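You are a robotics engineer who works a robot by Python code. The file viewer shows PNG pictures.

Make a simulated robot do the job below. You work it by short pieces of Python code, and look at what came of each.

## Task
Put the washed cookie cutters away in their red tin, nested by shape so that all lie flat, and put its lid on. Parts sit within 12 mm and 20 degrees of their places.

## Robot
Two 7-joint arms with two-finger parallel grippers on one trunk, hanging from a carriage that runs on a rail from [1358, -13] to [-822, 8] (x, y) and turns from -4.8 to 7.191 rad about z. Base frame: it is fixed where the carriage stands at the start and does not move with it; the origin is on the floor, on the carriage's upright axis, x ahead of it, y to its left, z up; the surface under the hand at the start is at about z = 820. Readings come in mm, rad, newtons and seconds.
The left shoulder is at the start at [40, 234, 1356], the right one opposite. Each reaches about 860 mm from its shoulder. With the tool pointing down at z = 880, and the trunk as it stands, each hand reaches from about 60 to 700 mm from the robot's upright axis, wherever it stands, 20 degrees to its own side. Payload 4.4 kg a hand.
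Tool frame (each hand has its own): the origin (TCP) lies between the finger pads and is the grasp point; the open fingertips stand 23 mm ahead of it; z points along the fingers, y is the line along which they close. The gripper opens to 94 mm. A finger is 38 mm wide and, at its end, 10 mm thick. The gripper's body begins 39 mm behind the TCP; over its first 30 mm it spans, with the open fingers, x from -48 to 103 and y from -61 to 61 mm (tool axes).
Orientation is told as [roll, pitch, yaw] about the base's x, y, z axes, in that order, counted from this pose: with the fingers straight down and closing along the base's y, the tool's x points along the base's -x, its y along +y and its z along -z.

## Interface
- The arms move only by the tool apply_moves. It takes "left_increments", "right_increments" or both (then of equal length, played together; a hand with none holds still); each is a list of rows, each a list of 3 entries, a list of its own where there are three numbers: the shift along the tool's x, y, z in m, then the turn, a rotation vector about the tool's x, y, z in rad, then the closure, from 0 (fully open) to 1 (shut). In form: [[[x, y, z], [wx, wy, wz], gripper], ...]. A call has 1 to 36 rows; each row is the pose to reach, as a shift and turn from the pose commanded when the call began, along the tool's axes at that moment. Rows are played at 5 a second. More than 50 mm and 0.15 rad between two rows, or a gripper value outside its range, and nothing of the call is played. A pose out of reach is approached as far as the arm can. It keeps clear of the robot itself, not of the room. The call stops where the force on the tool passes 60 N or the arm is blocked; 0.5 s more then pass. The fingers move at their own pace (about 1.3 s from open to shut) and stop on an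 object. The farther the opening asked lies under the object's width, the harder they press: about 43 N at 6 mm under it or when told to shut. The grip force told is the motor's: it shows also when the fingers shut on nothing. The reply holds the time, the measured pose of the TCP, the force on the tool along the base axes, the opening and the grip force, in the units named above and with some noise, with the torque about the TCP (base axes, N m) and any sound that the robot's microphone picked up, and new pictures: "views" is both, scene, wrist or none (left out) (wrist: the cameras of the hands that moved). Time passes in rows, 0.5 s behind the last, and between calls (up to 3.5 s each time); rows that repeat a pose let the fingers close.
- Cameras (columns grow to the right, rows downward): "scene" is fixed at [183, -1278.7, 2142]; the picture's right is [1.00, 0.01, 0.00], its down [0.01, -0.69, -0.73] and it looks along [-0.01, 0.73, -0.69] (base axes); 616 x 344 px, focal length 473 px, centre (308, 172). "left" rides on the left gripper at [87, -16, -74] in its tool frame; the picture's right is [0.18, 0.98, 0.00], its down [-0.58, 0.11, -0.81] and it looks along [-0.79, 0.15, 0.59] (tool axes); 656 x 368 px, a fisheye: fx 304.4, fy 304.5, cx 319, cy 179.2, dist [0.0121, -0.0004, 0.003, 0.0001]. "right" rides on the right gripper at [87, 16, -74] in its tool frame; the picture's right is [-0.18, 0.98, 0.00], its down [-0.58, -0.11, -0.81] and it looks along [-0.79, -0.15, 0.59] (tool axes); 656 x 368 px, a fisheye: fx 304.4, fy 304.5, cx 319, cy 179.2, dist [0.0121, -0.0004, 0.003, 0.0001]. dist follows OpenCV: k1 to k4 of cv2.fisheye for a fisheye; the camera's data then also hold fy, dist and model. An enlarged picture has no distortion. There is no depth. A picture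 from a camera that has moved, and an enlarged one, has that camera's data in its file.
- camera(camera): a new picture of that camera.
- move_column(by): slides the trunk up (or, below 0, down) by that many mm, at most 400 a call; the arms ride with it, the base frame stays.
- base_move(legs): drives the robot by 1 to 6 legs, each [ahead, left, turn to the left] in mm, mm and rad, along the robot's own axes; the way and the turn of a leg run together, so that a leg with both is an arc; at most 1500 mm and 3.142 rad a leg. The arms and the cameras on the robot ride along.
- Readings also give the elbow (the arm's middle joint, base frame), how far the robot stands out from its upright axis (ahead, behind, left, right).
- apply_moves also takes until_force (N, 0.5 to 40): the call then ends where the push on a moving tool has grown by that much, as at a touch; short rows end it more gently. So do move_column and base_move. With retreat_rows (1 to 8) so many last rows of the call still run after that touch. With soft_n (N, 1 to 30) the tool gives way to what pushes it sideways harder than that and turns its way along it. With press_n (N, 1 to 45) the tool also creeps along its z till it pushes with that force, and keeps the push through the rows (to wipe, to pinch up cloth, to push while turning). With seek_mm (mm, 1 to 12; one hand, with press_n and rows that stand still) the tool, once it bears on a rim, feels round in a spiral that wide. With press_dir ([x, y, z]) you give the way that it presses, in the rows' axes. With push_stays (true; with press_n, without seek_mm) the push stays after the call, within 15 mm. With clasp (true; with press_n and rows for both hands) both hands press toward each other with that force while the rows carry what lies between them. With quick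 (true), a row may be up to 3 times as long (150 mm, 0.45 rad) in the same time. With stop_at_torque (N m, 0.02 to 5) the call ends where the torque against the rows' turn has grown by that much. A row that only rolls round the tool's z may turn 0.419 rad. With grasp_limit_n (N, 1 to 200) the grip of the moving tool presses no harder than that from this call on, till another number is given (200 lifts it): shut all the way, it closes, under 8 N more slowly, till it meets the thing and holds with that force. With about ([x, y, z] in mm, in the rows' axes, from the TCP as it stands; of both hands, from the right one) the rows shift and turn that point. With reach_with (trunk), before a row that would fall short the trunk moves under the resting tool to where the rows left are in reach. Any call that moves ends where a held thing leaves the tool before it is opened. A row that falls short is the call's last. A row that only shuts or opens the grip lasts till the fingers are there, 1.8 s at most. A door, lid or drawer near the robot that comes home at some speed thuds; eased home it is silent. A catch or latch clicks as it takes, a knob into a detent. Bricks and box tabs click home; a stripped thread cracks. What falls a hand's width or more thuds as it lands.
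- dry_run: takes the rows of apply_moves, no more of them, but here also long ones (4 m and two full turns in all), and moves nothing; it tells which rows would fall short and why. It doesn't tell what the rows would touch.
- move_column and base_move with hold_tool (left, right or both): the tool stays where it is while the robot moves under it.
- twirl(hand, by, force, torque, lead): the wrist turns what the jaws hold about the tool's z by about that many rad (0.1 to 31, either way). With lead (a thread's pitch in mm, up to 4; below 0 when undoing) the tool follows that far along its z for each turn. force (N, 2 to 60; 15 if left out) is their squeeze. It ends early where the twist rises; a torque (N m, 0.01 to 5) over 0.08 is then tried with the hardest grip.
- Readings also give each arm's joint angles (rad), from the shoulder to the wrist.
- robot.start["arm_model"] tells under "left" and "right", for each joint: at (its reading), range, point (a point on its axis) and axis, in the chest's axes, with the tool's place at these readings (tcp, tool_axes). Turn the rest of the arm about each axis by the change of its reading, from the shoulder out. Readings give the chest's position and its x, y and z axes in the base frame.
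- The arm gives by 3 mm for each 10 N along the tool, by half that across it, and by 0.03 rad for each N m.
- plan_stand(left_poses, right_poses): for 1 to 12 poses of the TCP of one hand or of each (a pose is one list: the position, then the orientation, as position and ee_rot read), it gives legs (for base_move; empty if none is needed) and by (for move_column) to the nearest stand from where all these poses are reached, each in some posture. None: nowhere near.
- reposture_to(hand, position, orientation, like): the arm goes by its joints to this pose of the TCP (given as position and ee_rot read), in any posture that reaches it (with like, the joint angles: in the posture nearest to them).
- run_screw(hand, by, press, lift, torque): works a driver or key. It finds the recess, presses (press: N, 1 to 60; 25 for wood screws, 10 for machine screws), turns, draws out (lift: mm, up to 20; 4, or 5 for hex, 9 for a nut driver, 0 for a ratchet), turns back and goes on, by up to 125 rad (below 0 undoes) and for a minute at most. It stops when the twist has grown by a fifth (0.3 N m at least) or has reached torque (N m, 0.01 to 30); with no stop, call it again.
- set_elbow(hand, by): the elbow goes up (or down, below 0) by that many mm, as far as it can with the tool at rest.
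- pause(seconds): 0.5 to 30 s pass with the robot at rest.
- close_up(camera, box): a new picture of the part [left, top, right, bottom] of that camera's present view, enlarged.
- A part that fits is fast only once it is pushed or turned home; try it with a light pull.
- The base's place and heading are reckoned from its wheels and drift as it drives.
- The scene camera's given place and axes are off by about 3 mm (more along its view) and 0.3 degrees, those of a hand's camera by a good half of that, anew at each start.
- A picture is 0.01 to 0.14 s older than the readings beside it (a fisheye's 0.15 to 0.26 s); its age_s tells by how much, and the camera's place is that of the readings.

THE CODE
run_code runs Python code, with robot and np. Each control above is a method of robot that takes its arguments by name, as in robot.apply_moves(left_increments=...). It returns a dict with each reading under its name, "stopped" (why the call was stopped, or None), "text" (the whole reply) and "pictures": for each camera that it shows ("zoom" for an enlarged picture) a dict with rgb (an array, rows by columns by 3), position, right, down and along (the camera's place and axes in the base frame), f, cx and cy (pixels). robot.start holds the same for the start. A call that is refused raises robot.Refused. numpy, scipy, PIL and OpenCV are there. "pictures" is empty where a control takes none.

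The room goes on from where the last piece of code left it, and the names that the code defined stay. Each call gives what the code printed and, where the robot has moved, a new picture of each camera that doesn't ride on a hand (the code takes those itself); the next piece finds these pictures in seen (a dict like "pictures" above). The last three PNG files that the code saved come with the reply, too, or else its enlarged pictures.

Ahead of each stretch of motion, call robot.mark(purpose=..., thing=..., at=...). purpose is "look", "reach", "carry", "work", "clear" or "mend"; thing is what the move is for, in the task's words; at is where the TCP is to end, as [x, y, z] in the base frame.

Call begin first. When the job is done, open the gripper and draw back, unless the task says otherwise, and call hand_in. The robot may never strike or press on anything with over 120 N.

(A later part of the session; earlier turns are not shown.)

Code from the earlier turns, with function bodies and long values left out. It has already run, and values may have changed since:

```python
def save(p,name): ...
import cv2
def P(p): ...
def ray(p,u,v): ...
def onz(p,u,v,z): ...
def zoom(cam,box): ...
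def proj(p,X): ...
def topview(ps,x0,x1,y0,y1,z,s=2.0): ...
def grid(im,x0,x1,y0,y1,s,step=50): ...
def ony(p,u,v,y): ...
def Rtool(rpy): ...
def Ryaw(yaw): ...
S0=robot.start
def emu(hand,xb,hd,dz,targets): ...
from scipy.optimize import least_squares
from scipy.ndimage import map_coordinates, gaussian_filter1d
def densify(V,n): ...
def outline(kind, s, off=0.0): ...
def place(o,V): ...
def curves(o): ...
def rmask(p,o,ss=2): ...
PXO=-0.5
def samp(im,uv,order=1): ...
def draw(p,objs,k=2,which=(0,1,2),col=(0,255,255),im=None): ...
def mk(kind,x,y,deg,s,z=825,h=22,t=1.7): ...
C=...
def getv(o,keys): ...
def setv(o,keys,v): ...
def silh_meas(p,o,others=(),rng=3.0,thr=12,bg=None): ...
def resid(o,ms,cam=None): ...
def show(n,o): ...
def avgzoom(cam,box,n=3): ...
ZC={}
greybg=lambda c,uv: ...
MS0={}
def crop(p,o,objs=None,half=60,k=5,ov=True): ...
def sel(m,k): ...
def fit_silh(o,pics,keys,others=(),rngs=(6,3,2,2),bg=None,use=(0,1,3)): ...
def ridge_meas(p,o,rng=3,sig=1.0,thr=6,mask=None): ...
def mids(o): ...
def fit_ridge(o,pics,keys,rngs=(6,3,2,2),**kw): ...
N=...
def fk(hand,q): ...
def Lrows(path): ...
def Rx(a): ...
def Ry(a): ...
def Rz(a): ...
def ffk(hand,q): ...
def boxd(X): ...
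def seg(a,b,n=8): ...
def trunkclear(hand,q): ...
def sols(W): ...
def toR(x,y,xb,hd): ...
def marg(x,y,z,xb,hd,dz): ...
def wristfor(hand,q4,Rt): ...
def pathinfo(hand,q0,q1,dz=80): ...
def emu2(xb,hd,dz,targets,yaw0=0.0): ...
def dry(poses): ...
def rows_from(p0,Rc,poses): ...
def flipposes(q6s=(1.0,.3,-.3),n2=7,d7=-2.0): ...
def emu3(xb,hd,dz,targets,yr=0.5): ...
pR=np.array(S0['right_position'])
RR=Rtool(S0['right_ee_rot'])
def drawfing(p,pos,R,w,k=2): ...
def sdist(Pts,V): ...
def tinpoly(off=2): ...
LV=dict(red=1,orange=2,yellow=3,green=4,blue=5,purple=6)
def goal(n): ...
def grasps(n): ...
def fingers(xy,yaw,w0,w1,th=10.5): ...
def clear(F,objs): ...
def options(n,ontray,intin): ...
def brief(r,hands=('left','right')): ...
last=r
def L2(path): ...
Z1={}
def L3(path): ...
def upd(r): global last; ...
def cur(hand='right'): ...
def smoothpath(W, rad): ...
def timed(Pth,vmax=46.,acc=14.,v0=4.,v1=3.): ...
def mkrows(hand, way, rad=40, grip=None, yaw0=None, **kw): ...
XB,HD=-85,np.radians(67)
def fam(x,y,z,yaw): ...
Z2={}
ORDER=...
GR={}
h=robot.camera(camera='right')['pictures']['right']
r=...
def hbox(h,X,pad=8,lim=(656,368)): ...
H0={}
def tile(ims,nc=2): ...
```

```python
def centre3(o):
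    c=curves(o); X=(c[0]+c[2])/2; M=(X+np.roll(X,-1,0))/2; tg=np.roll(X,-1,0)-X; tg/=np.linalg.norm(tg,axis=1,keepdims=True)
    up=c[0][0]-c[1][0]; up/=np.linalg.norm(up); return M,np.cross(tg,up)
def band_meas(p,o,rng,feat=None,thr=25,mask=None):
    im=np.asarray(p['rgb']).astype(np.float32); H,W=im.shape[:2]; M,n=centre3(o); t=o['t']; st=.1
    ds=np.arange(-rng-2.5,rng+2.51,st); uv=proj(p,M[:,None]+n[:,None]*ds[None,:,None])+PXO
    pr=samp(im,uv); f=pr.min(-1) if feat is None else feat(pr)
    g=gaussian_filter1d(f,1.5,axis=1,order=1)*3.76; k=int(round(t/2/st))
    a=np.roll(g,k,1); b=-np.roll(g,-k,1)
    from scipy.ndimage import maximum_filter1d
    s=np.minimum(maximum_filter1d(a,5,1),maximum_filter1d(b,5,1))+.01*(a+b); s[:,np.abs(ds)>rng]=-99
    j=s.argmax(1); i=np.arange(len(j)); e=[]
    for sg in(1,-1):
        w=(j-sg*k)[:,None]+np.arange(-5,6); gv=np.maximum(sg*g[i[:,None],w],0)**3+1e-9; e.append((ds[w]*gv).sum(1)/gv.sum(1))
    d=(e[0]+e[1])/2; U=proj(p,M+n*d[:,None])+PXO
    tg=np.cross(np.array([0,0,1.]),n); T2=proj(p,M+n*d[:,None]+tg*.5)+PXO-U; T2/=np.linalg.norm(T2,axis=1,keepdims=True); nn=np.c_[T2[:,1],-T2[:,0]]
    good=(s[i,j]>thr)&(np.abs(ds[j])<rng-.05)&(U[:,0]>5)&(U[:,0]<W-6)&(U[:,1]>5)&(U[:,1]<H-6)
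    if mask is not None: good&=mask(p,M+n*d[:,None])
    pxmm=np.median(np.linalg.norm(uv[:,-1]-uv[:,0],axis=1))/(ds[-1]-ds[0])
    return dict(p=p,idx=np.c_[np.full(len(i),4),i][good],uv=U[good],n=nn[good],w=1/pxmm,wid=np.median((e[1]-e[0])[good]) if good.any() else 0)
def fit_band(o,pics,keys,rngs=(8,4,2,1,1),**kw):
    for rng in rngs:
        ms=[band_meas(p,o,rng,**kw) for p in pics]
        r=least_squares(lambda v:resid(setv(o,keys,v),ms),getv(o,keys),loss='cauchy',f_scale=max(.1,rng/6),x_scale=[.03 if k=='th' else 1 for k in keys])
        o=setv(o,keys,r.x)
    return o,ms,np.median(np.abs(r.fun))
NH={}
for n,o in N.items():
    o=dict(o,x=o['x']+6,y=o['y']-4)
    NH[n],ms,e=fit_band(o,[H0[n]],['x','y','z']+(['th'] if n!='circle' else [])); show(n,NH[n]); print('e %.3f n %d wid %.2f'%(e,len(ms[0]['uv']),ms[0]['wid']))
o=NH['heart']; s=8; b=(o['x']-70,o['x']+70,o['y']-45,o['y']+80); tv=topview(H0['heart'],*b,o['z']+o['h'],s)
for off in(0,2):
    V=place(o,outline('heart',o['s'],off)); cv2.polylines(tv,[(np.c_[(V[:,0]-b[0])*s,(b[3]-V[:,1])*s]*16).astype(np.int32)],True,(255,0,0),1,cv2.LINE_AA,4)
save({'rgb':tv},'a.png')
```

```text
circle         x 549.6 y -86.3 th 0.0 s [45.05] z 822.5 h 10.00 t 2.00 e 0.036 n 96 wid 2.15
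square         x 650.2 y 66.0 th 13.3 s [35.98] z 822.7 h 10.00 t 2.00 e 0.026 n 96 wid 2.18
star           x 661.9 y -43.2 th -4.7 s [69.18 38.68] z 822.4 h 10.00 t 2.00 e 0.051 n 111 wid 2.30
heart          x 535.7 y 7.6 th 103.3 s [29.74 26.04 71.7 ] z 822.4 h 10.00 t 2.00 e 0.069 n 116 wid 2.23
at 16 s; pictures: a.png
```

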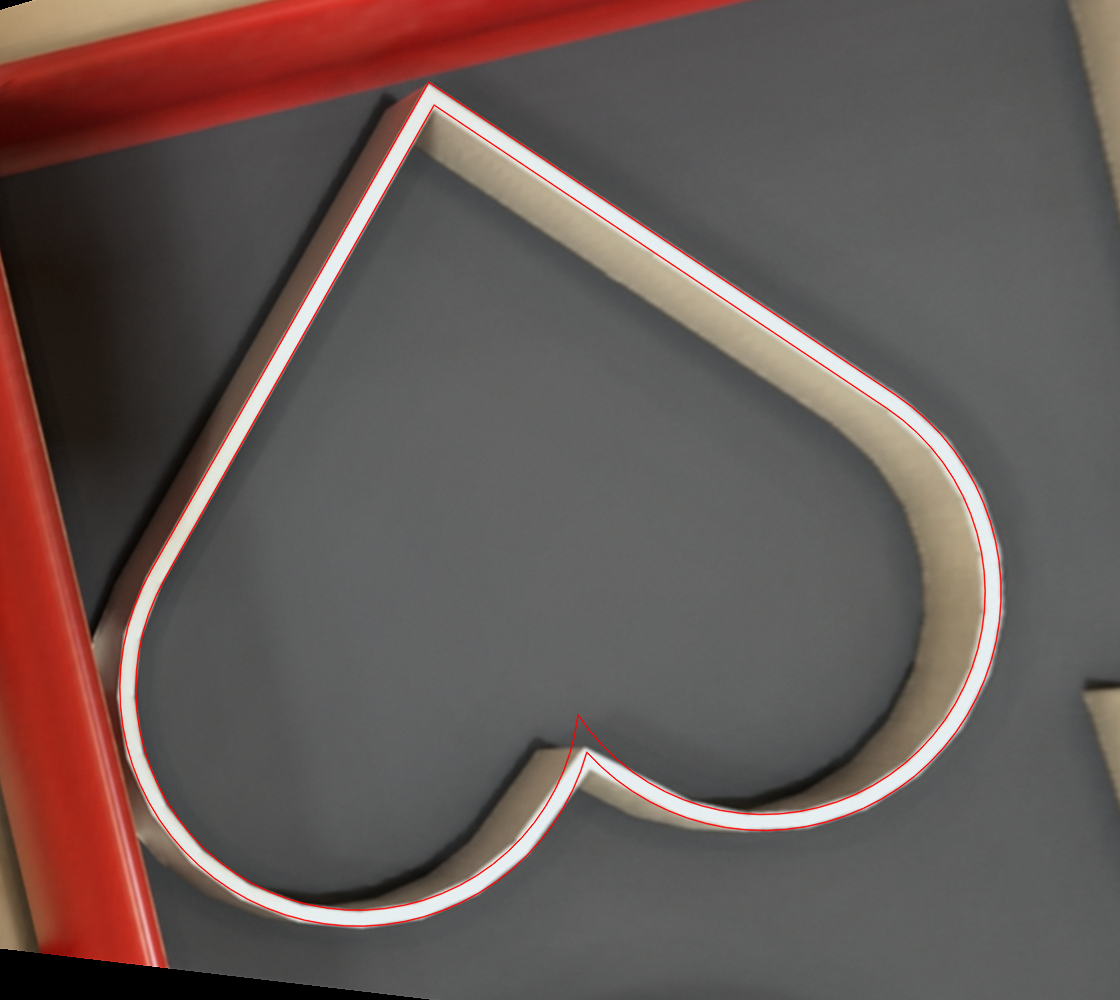

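```python
_old_outline=outline
def outline(kind,s,off=0.0):
    if kind!='heart': return _old_outline(kind,s,off)
    r,d,L=s; al=np.arctan2(d,L)+np.arcsin(r/np.hypot(L,d)); r2=r-off; L2=L-off/np.sin(al)
    aa=np.linspace(np.pi/2-al,np.radians(223),37); arc=np.c_[r2*np.cos(aa),d+r2*np.sin(aa)]
    a=aa[-1]; tg=np.array([-np.sin(a),np.cos(a)]); nv=arc[-1]-tg*arc[-1][1]/tg[1]
    fl=np.array([L2,0])+(arc[0]-[L2,0])*np.linspace(0,1,20,endpoint=False)[:,None]
    half=np.vstack([fl,arc,arc[-1]+(nv-arc[-1])*np.array([[.34],[.67],[1]])]); return np.vstack([half,(half[1:-1]*[1,-1])[::-1]])
NH['heart'],ms,e=fit_band(NH['heart'],[H0['heart']],['x','y','th','s0','s1','s2'],rngs=(1,1)); show('heart',NH['heart']); print(e)
hk=np.array(NH['heart']['s'])/NH['heart']['s'][0]
for a,b_ in ((24.9,20.35),(15.8,11.25)):
    Vi=outline('heart',hk*a,1.5); Vo=outline('heart',hk*b_); print(np.round([(-sdist(Vo+[dx,0],Vi)).min() for dx in np.arange(2,7,.5)],1))
HDX=4.0
def goal(n):
    o=C[n]; k=N[o['kind']]; g=dict(o); lv=LV[n.split('_')[1]]
    xy=place(k,np.array([[HDX*lv if o['kind']=='heart' else 0,0]]))[0]; g.update(x=xy[0],y=xy[1],th=k['th'],z=k['z']); return g
ORDER=['circle_'+c for c in LV]+['star_'+c for c in list(LV)[:5]]+['square_'+c for c in list(LV)[:4]]+['heart_'+c for c in list(LV)[:4]]
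def best_options(n):
    i=ORDER.index(n); op=options(n,ORDER[i:],ORDER[:i])
    sc_=lambda r:min(r['c0'],10)+min(r['c1'],10)*1.5-abs(r['y0']-1.3)*2-abs(r['y0']+r['d']-1.1)*2-abs(r['d'])
    op.sort(key=sc_,reverse=True); return op
for n in ORDER:
    op=best_options(n); GR[n]=op[0]
    print(n,' | '.join('y0 %.0f y1 %.0f w %.0f c %.1f %.1f'%(np.degrees(r['y0']),np.degrees(r['y0']+r['d']),r['w'],r['c0'],r['c1']) for r in op[:2]))
```

```text
heart          x 535.8 y 7.6 th 103.3 s [29.6  26.28 71.59] z 822.4 h 10.00 t 2.00 0.03853367695804133
[1.8 2.1 2.5 2.9 3.2 2.9 2.6 2.3 1.9 1.6]
[1.8 2.1 2.5 2.9 3.2 2.9 2.6 2.3 1.9 1.6]
circle_red y0 50 y1 50 w 81 c 12.6 6.2 | y0 40 y1 50 w 81 c 15.5 6.2
circle_orange y0 70 y1 50 w 71 c 40.3 9.9 | y0 60 y1 50 w 71 c 40.9 9.9
circle_yellow y0 70 y1 60 w 63 c 31.9 12.2 | y0 70 y1 70 w 63 c 31.9 9.9
circle_green y0 70 y1 70 w 53 c 22.3 13.7 | y0 70 y1 60 w 53 c 22.3 15.5
circle_blue y0 30 y1 60 w 44 c 11.3 18.8 | y0 30 y1 50 w 44 c 11.3 20.7
circle_purple y0 70 y1 70 w 35 c 10.1 21.5 | y0 70 y1 60 w 35 c 10.1 22.3
star_red y0 79 y1 85 w 10 c 16.9 21.9 | y0 43 y1 49 w 10 c 38.3 21.1
star_orange y0 67 y1 49 w 87 c 7.9 25.2 | y0 -5 y1 49 w 87 c 37.6 25.2
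star_yellow y0 82 y1 85 w 73 c 99.0 12.1 | y0 46 y1 49 w 73 c 99.0 29.1
star_green y0 65 y1 49 w 59 c 43.8 32.0 | y0 101 y1 85 w 59 c 35.7 20.4
star_blue y0 57 y1 85 w 44 c 61.9 28.8 | y0 93 y1 49 w 44 c 43.5 36.0
square_red y0 52 y1 103 w 62 c 14.8 11.5 | y0 142 y1 103 w 62 c 7.8 11.5
square_orange y0 49 y1 103 w 54 c 35.7 16.0 | y0 139 y1 103 w 54 c 9.8 16.0
square_yellow y0 106 y1 103 w 44 c 99.0 20.5 | y0 16 y1 13 w 44 c 99.0 12.7
square_green y0 114 y1 103 w 35 c 99.0 25.1 | y0 24 y1 13 w 35 c 99.0 17.3
heart_red y0 48 y1 60 w 82 c 39.6 13.0 | y0 228 y1 240 w 82 c 39.6 13.0
heart_orange y0 16 y1 60 w 67 c 42.6 16.1 | y0 196 y1 240 w 67 c 42.6 16.1
heart_yellow y0 12 y1 146 w 52 c 99.0 17.6 | y0 106 y1 240 w 52 c 99.0 19.2
heart_green y0 130 y1 60 w 37 c 99.0 22.3 | y0 36 y1 -34 w 37 c 99.0 22.3
at 16 s; pictures: none, as the robot has not moved
```

```python
YAW=[0.105]
def go(way,rad=40,grip=0,hold=0,check=True,extra={},**kw):
    way=[list(w) if len(w)==6 else [w[0],w[1],w[2],0,0,w[3]] for w in way]
    rows,Q=mkrows('right',way,rad,grip,yaw0=YAW[0],**kw); rows+=[rows[-1]]*hold
    assert len(rows)<=36,len(rows)
    if check:
        t=robot.dry_run(right_increments=rows)['text']
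        if 'every' not in t: raise RuntimeError(t)
    r=upd(robot.apply_moves(right_increments=rows,**extra)); y=r['right_ee_rot'][2]; YAW[0]=y+2*np.pi*np.round((Q[-1,5]-y)/(2*np.pi))
    p=np.array(r['right_position']); print('t %.1f n %d'%(r['time'],len(rows)),'stop',r['stopped'],'pos',p,'err',(p-Q[-1,:3]).round(1),'rot',r['right_ee_rot'],'F',r['right_contact_force'],'w',r['right_gripper_width'],'g',r['right_grasp_force'],'q',np.round(r['right_joint angles'],2).tolist(),'chest',r['chest position'],{k:v for k,v in r.items() if 'sound' in k or 'hear' in k})
    return r
def gw(w): return float(np.clip(1-w/94,0,1))
n='circle_red'; o=C[n]; g=GR[n]
tgt=[o['x']+4.6,o['y']-4.9,892,g['y0']]
robot.mark(purpose='reach',thing='red round cookie cutter',at=[float(a) for a in tgt[:2]]+[861])
r=go([[tgt[0]+25,tgt[1]-8,925,tgt[3]],tgt],rad=[(150,30)],grip=0)
h=robot.camera(camera='right')['pictures']['right']
sh=lambda o,dx=4.6,dy=-4.9:dict(o,x=o['x']+dx,y=o['y']+dy)
save({'rgb':draw(h,[sh(q) for q in C.values()],2,which=(0,))},'a.png')
H1={n:zoom('right',hbox(h,np.array(curves(sh(o))),12))}
save({'rgb':draw(H1[n],[sh(o)],2,which=(0,1))},'b.png')
```

```text
t 19.3 n 14 stop None pos [ 58.3 103.6 891.7] err [-0.4  0.9 -0.3] rot [-0.004, -0.002, 0.871] F [0.6, -0.7, -0.4] w 93.9 g 0.2 q [-0.41, 0.28, -0.72, 2.05, -0.07, -1.57, 1.06] chest [-85.6, 0.1, 1431.5] {}
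at 19 s; pictures: scene, a.png, b.png
```

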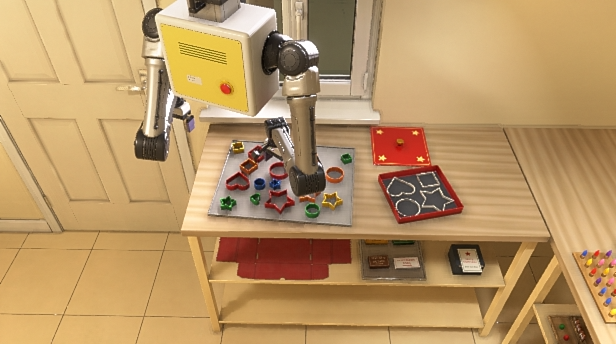

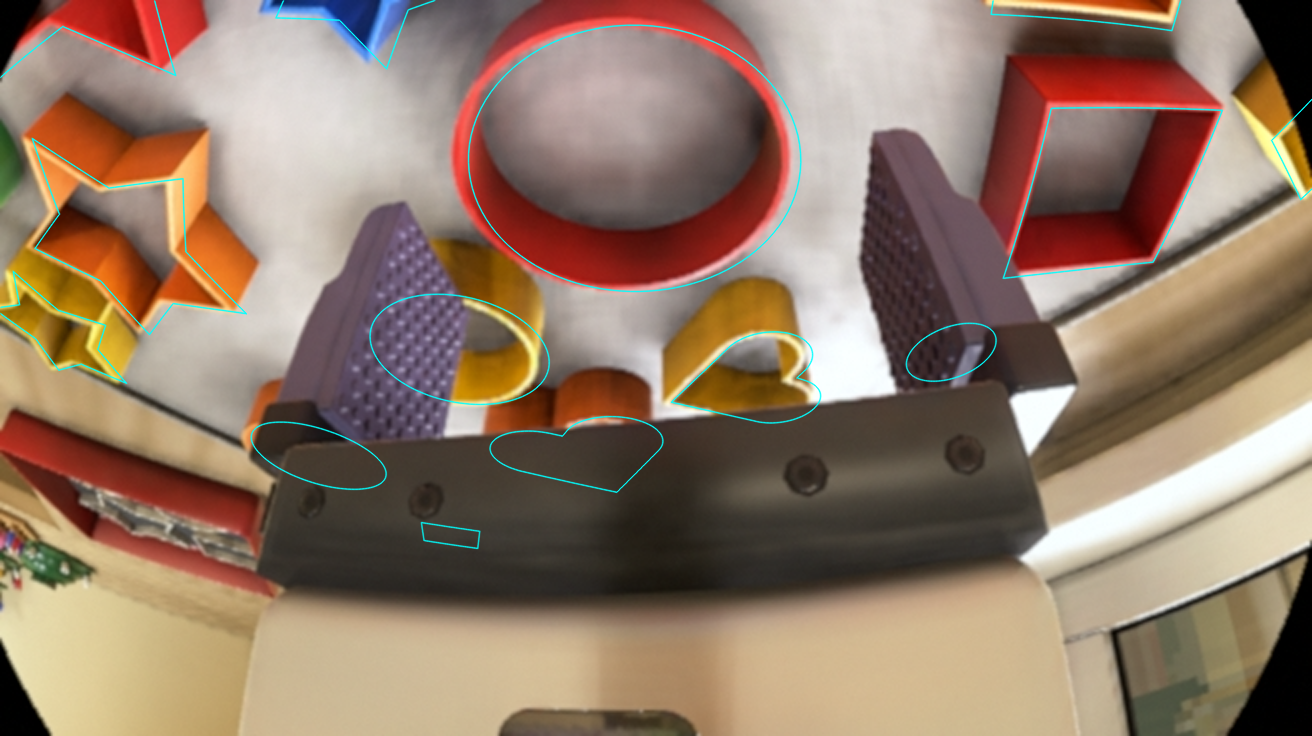

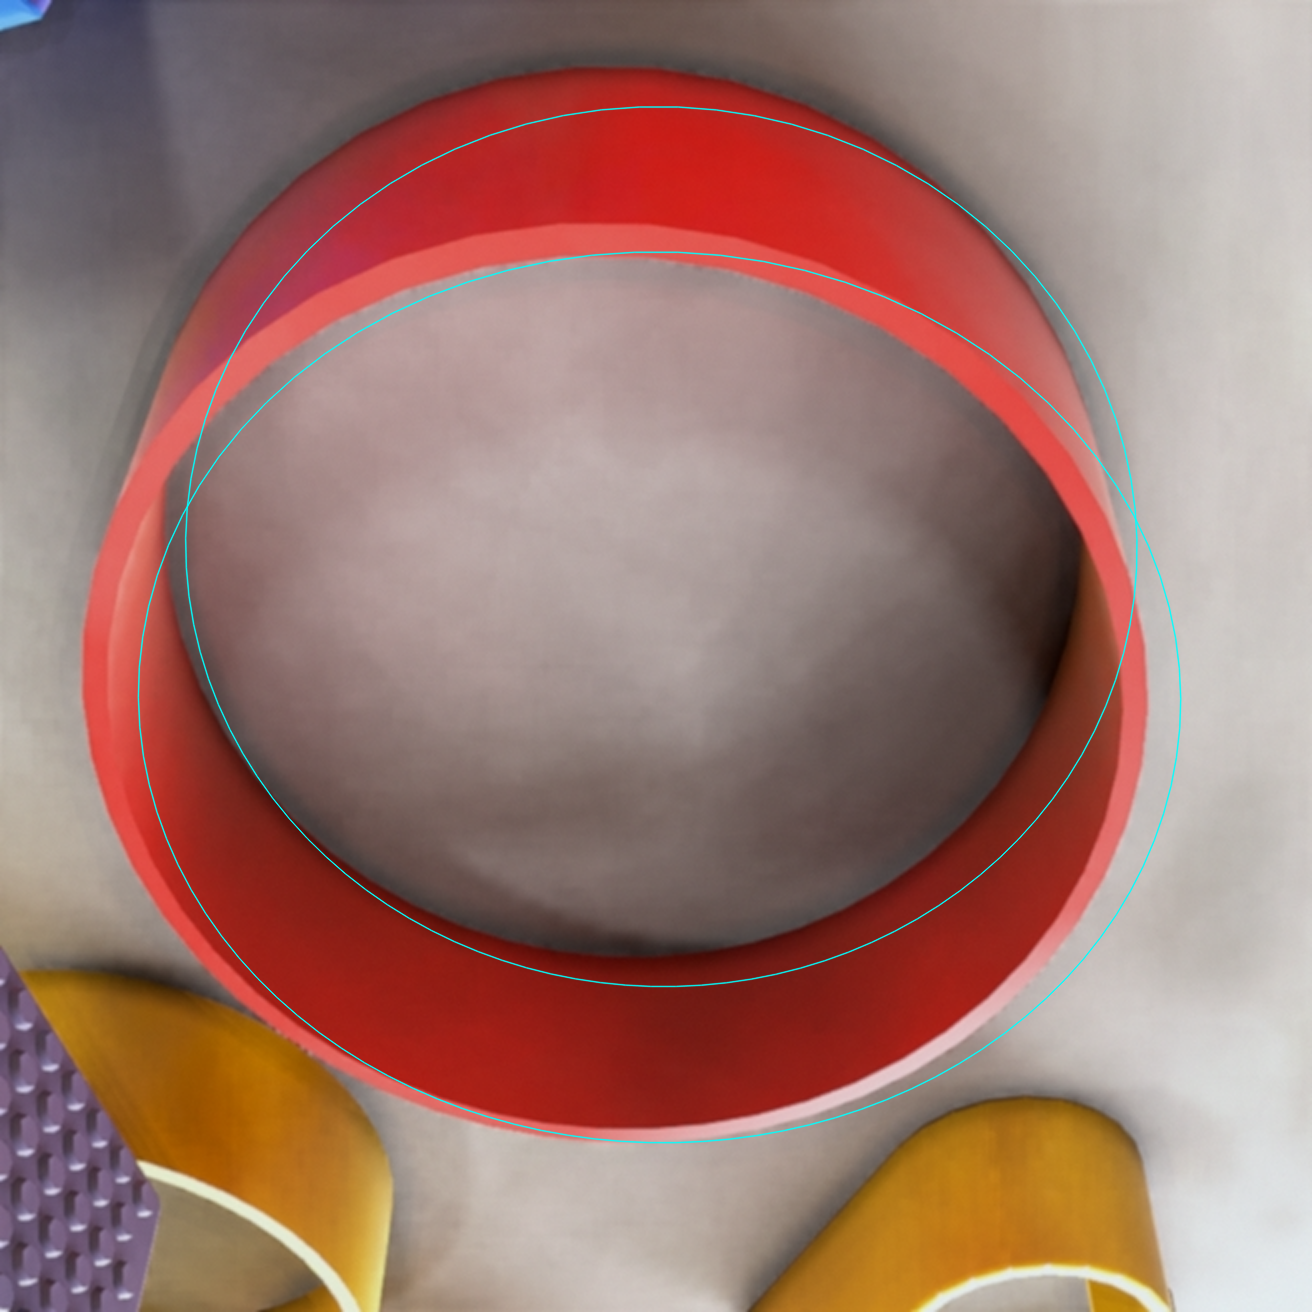

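```python
from scipy.ndimage import gaussian_filter
def tolocal(o,X):
    if 'T' in o: X=(X-o['T'][:3,3])@o['T'][:3,:3]
    return X
def blocked(X,cam,o):
    X=tolocal(o,X); c=tolocal(o,np.asarray(cam,float)[None])[0]; D=c-X; D=D/np.linalg.norm(D,axis=1,keepdims=True); out=np.zeros(len(X),bool)
    for off in(0,o['t']):
        A=place(o,outline(o['kind'],o['s'],off)); E=np.roll(A,-1,0)-A
        den=D[:,None,0]*E[None,:,1]-D[:,None,1]*E[None,:,0]+1e-12; Wx=A[None,:,0]-X[:,None,0]; Wy=A[None,:,1]-X[:,None,1]
        t=(Wx*E[None,:,1]-Wy*E[None,:,0])/den; u=(Wx*D[:,None,1]-Wy*D[:,None,0])/den; z=X[:,None,2]+t*D[:,None,2]
        out|=((t>.05)&(u>=0)&(u<=1)&(z>o['z'])&(z<o['z']+o['h']-.01)).any(1)
    return out
def handblocked(X,p):
    if 'tp' not in p: return np.zeros(len(X),bool)
    A=(X-p['tp'])@p['tR']; c=(np.asarray(p['position'])-p['tp'])@p['tR']; D=c-A; w=p['w']/2
    out=np.arctan2(-(A[:,0]-c[0]),A[:,2]-c[2])>BODYANG
    for lo,hi in (((-20.5,w-1.0,-45),(20.5,w+12,24.5)),((-20.5,w,-45),(20.5,w+18,8))):
        for s in(1,-1):
            l=np.array(lo)*[1,s,1]; h_=np.array(hi)*[1,s,1]; t0=(l-A)/D; t1=(h_-A)/D
            out|=(np.minimum(t0,t1).max(1)<np.maximum(t0,t1).min(1))&(np.maximum(t0,t1).min(1)>0)
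    return out
d_=cur()[1].T@ray(h,328,204); BODYANG=np.arctan2(-d_[0],d_[2]); print(np.degrees(BODYANG))
def edgepts(p,o,others=(),use=(0,1,2,3)):
    cs=np.stack(curves(o)); X=(cs+np.roll(cs,-1,1))/2; H,W=p['rgb'].shape[:2]
    uv=proj(p,cs)+PXO; m=(uv+np.roll(uv,-1,1))/2; tg=np.roll(uv,-1,1)-uv; tg/=np.linalg.norm(tg,axis=-1,keepdims=True)+1e-9; nn=np.stack([tg[...,1],-tg[...,0]],-1)
    ok=(m[...,0]>4)&(m[...,0]<W-5)&(m[...,1]>4)&(m[...,1]<H-5)&(((X-p['position'])@np.asarray(p['along']))>10); ok[[k for k in range(4) if k not in use]]=False
    idx=np.argwhere(ok); Y=X[ok]
    if len(Y)==0: return idx,Y,nn[ok]
    b=handblocked(Y,p)
    for q in (o,*others): b|=blocked(Y,p['position'],q)
    # inner-bottom edge is hidden on the near side, outer-bottom on the far side
    return idx[~b],Y[~b],nn[ok][~b]
def pxmm(p,o): 
    c=np.mean(curves(o)[0],0); return p['f']/((c-p['position'])@np.asarray(p['along']))
def tensor(p,sig):
    key=('T',round(sig,1))
    if key not in p:
        im=np.sqrt(np.asarray(p['rgb']).astype(np.float32)+10)*16; b=cv2.GaussianBlur(im,(0,0),max(sig,.6))
        gx=cv2.Sobel(b,cv2.CV_32F,1,0,ksize=1)/2*sig*2.5; gy=cv2.Sobel(b,cv2.CV_32F,0,1,ksize=1)/2*sig*2.5
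        p[key]=np.stack([(gx*gx).sum(-1),(gx*gy).sum(-1),(gy*gy).sum(-1)],-1)
    return p[key]
def coarse(p,o,others,rng=6,dths=(0,),dzs=(0,),use=(0,1,2,3),step=.5):
    Tn=tensor(p,.4*pxmm(p,o)); H,W=Tn.shape[:2]; best=(-1,o); g=np.arange(-rng,rng+.01,step); G=np.stack([*np.meshgrid(g,g),np.zeros((len(g),len(g)))],-1).reshape(-1,3)
    Gw=G@o['T'][:3,:3].T if 'T' in o else G
    for dth in dths:
      for dz in dzs:
        q=dict(o,th=o['th']+dth,z=o['z']+dz); idx,X,nn=edgepts(p,q,others,use)
        uv=np.round(proj(p,X[None]+Gw[:,None])+PXO).astype(int); ins=(uv[...,0]>=0)&(uv[...,0]<W)&(uv[...,1]>=0)&(uv[...,1]<H)
        t=Tn[np.clip(uv[...,1],0,H-1),np.clip(uv[...,0],0,W-1)]
        e=np.sqrt(np.maximum(t[...,0]*nn[:,0]**2+2*t[...,1]*nn[:,0]*nn[:,1]+t[...,2]*nn[:,1]**2,0))*ins
        s=(e/(e+25)).mean(1); k=s.argmax()
        if s[k]>best[0]: best=(s[k],dict(q,x=q['x']+G[k,0],y=q['y']+G[k,1]))
    return best[1],best[0]
def edge_meas(p,o,others,rng,use=(0,1,2,3),thr=8):
    idx,X,nn=edgepts(p,o,others,use); s=pxmm(p,o)
    if len(idx)<3: return dict(p=p,idx=idx,uv=np.zeros((len(idx),2)),n=nn,w=0)
    m=proj(p,X)+PXO; M=mids(o); oth=proj(p,M[(idx[:,0]+2)%4,idx[:,1]])+PXO
    lim=np.minimum(rng*s,np.where(idx[:,0]%2==0,np.maximum(.5*np.abs(((oth-m)*nn).sum(1)),1.0),99))
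    ds=np.arange(-rng*s-4,rng*s+4.01,.25); im=np.sqrt(np.asarray(p['rgb']).astype(np.float32)+10)*16; tg=np.c_[-nn[:,1],nn[:,0]]
    pr=sum(samp(im,(m+tg*a)[:,None]+nn[:,None]*ds[None,:,None]) for a in(-1.5,0,1.5))/3
    g=np.linalg.norm(gaussian_filter1d(pr,3.5,axis=1,order=1),axis=-1)*4*3
    pk=(g>=np.roll(g,1,1))&(g>=np.roll(g,-1,1))&(np.abs(ds)[None]<lim[:,None]); gg=np.where(pk,g,0)
    k=np.clip(gg.argmax(1),1,len(ds)-2); i=np.arange(len(k)); y0,y1,y2=g[i,k-1],g[i,k],g[i,k+1]; d=ds[k]+.25*np.clip((y0-y2)/(2*(y0-2*y1+y2)-1e-9),-1,1)
    good=gg[i,k]>thr
    return dict(p=p,idx=idx[good],uv=(m+nn*d[:,None])[good],n=nn[good],w=1/s,tot=len(idx))
def fine(pics,o,others,keys,rngs=(1.2,.8,.6),use=(0,1,2,3),prior=None):
    o0=o
    for rng in rngs:
        ms=[edge_meas(p,o,others,rng,use) for p in pics]
        def f(v):
            r=resid(setv(o,keys,v),ms)
            return r if not prior else np.r_[r,[(v[keys.index(k)]-m_)*w_ for k,(m_,w_) in prior.items()]]
        r=least_squares(f,getv(o,keys),loss='cauchy',f_scale=rng/5,x_scale=[.03 if k=='th' else 1 for k in keys]); o=setv(o,keys,r.x)
    return o,ms,np.median(np.abs(r.fun))
def tag(p):
    p['tp'],p['tR']=cur(); p['w']=last['right_gripper_width']; p['t']=last['time']; p['q']=last['right_joint angles']; return p
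def marks(im,ms,k):
    for m in ms:
        for u in m['uv']: cv2.circle(im,tuple(np.round((u+.5)*k-.5).astype(int).tolist()),2,(0,0,255),-1)
    return im
for n in C: C[n]['t']=2.0
ims=[]; CR={}; HM={}
for n in ['circle_red','square_red','star_orange','heart_yellow']:
    o=sh(C[n],5.5,-7)
    if n not in H1: H1[n]=zoom('right',hbox(h,np.array(curves(o)),12))
    p=tag(H1[n]); o,s=coarse(p,o,[],dzs=(0,1,2,3))
    o,ms,e=fine([p],o,[],['x','y','z','h','t']+([] if 'circle' in n else ['th']),rngs=(2,1.2,.8,.6)); CR[n]=o; HM[n]=ms
    show(n,o); print('top %.2f d %.1f %.1f score %.2f e %.3f n %d/%d'%(o['z']+o['h'],o['x']-C[n]['x'],o['y']-C[n]['y'],s,e,len(ms[0]['uv']),ms[0]['tot'])); ims.append(marks(draw(p,[o],1,which=(0,1,2,3)),ms,1))
save(tile(ims),'a.png')
```

```text
58.215205272408454
circle_red     x 58.9 y 98.7 th 0.0 s [40.29] z 825.2 h 23.82 t 1.84 top 849.02 d 4.8 -8.9 score 0.63 e 0.052 n 279/285
square_red     x -34.4 y 201.6 th 51.6 s [31.25] z 825.1 h 24.00 t 1.66 top 849.08 d 5.1 -8.9 score 0.64 e 0.057 n 238/254
star_orange    x 176.0 y -25.2 th 85.0 s [50.68 28.52] z 824.9 h 23.54 t 2.06 top 848.41 d 4.1 -8.5 score 0.60 e 0.090 n 278/329
heart_yellow   x 95.9 y 192.4 th -30.6 s [15.8 13.9 38.2] z 824.9 h 24.33 t 1.64 top 849.18 d 5.3 -8.6 score 0.73 e 0.082 n 212/212
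at 19 s; pictures: a.png
```

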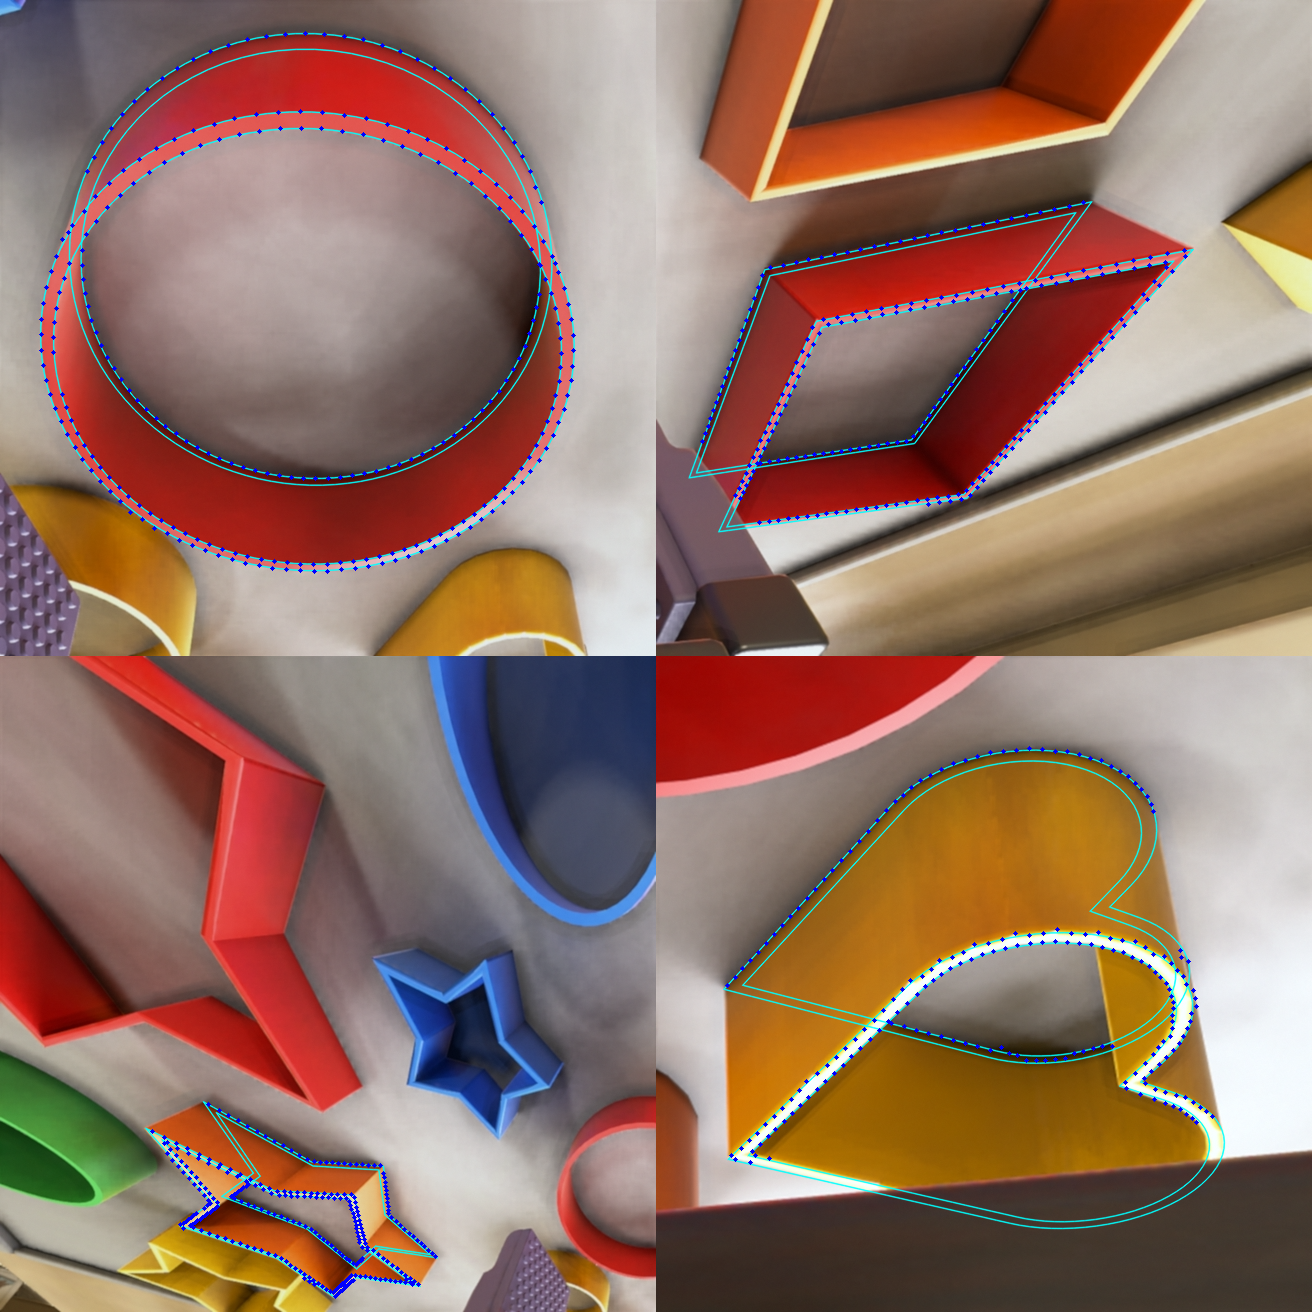

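```python
for n in C: C[n].update(h=24.0,t=1.75)
for n in CR: CR[n].update(h=24.0,t=1.75,z=825.0)
def play(rows,Qend,extra={},check=True):
    assert len(rows)<=36,len(rows)
    if check:
        t=robot.dry_run(right_increments=rows)['text']
        if 'every' not in t: raise RuntimeError(t)
    r=upd(robot.apply_moves(right_increments=rows,**extra)); y=r['right_ee_rot'][2]; YAW[0]=y+2*np.pi*np.round((Qend[5]-y)/(2*np.pi))
    p=np.array(r['right_position']); print('t %.1f n %d'%(r['time'],len(rows)),'stop',r['stopped'],'pos',p,'err',(p-Qend[:3]).round(1),'rot',r['right_ee_rot'],'F',r['right_contact_force'],'w',r['right_gripper_width'],'g',r['right_grasp_force'],'q',np.round(r['right_joint angles'],2).tolist(),'ch',r['chest position'][2],[l for l in r['text'].split('\n') if not l.startswith(('left_','right_','time','trunk','robot','stands','chest'))])
    return r
def W6(way): return [list(w) if len(w)==6 else [w[0],w[1],w[2],0,0,w[3]] for w in way]
n='circle_red'; y0=GR[n]['y0']
robot.mark(purpose='reach',thing='red round cookie cutter',at=[59.6,98.1,862])
rows,Q=mkrows('right',W6([[59.6,98.1,878,y0],[59.6,98.1,862,y0]]),8,0,yaw0=YAW[0])
rows.append([rows[-1][0],rows[-1][1],1.0])
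r=play(rows,Q[-1],dict(grasp_limit_n=14))
h=tag(robot.camera(camera='right')['pictures']['right'])
p=tag(zoom('right',hbox(h,np.array(curves(CR[n])),25))); VIEWS=[('tray',n,H1[n]),('grip',n,p)]
o,s=coarse(p,CR[n],[],rng=3); o,ms,e=fine([p],o,[],['x','y','z']); show(n,o); print(s,e)
print('in tool frame, rim centre',(np.array([o['x'],o['y'],o['z']+24])-p['tp'])@p['tR'])
save({'rgb':marks(draw(p,[o],2,which=(0,1,2)),ms,2)},'a.png')
```

```text
t 22.1 n 4 stop None pos [ 60.   96.9 861.1] err [ 0.4 -1.2 -0.9] rot [0.003, 0.004, 0.87] F [0.4, 0.5, -0.1] w 78.7 g 12.6 q [-0.41, 0.29, -0.72, 1.96, -0.06, -1.47, 1.06] ch 1431.5 ["right joints allow a turn about the tool's z of: [1.396, -5.585]"]
circle_red     x 59.8 y 97.9 th 0.0 s [40.29] z 824.4 h 24.00 t 1.75 0.6670291050754885 0.05835765568333711
in tool frame, rim centre [-0.62499707  0.75847433 12.70613528]
at 22 s; pictures: scene, a.png
```

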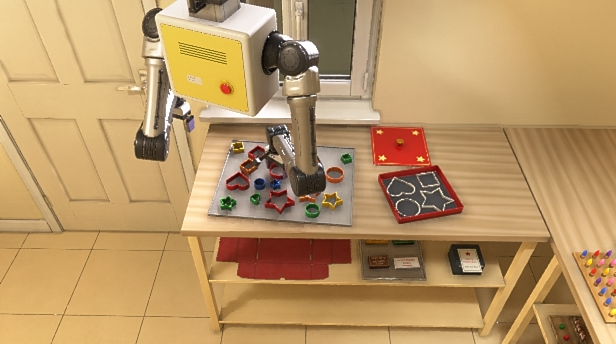

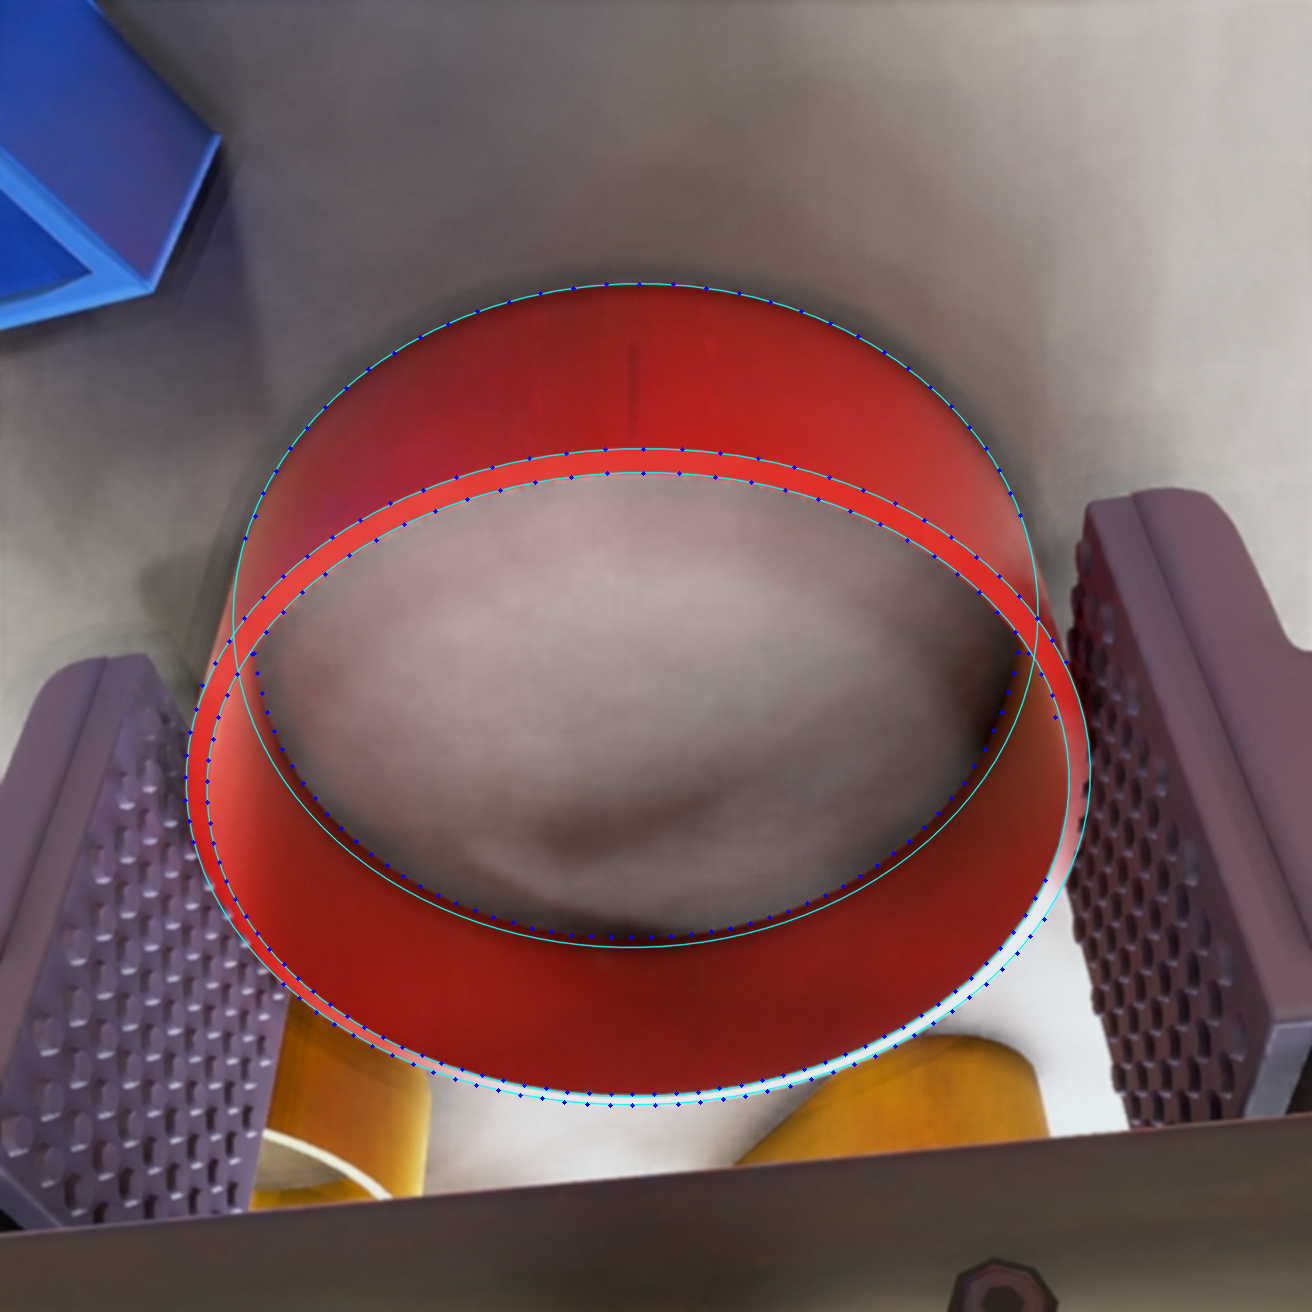

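```python
def Rc(p): return np.array([p['right'],p['down'],p['along']]).T
for v in VIEWS:
    p=v[2]; print(((p['position']-p['tp'])@p['tR']).round(2),(p['tR'].T@Rc(p)).round(4).tolist())
p=S0['pictures']['right']; print(((p['position']-pR)@RR).round(2),(RR.T@Rc(p)).round(4).tolist())
y1=GR[n]['y0']+GR[n]['d']; a=cur()[0]; b=np.array([549.7,-87.1])
robot.mark(purpose='carry',thing='red round cookie cutter',at=[549.7,-87.1,861])
r=go([[a[0],a[1],918,y0],[*b,918,y1],[*b,880,y1]],rad=[(32,50),(60,22)],grip=1.0)
h=tag(robot.camera(camera='right')['pictures']['right'])
save({'rgb':draw(h,NH.values(),2,which=(0,))},'a.png')
p=tag(zoom('right',hbox(h,np.vstack([np.array(curves(NH['circle'])).reshape(-1,3),np.array(curves(dict(NH['circle'],z=867))).reshape(-1,3)]),5)))
save({'rgb':draw(p,NH.values(),2,which=(0,))},'b.png')
```

```text
[ 88.54  16.54 -74.14] [[-0.1834, -0.5802, -0.7936], [0.983, -0.1087, -0.1477], [-0.0006, -0.8071, 0.5904]]
[ 88.56  15.51 -73.8 ] [[-0.182, -0.5821, -0.7925], [0.9833, -0.1065, -0.1476], [0.0015, -0.8062, 0.5917]]
[ 86.68  15.89 -75.2 ] [[-0.1825, -0.5824, -0.7922], [0.9832, -0.1076, -0.1474], [0.0007, -0.8058, 0.5923]]
t 26.1 n 17 stop None pos [550.6 -85.1 880.7] err [0.9 2.  0.7] rot [-0.005, 0.002, 0.872] F [0.1, -0.7, -0.7] w 78.6 g 12.1 q [-0.7, 1.16, -0.11, 1.48, 1.2, -0.72, 0.24] chest [-85.6, 0.1, 1431.5] {}
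at 26 s; pictures: scene, a.png, b.png
```

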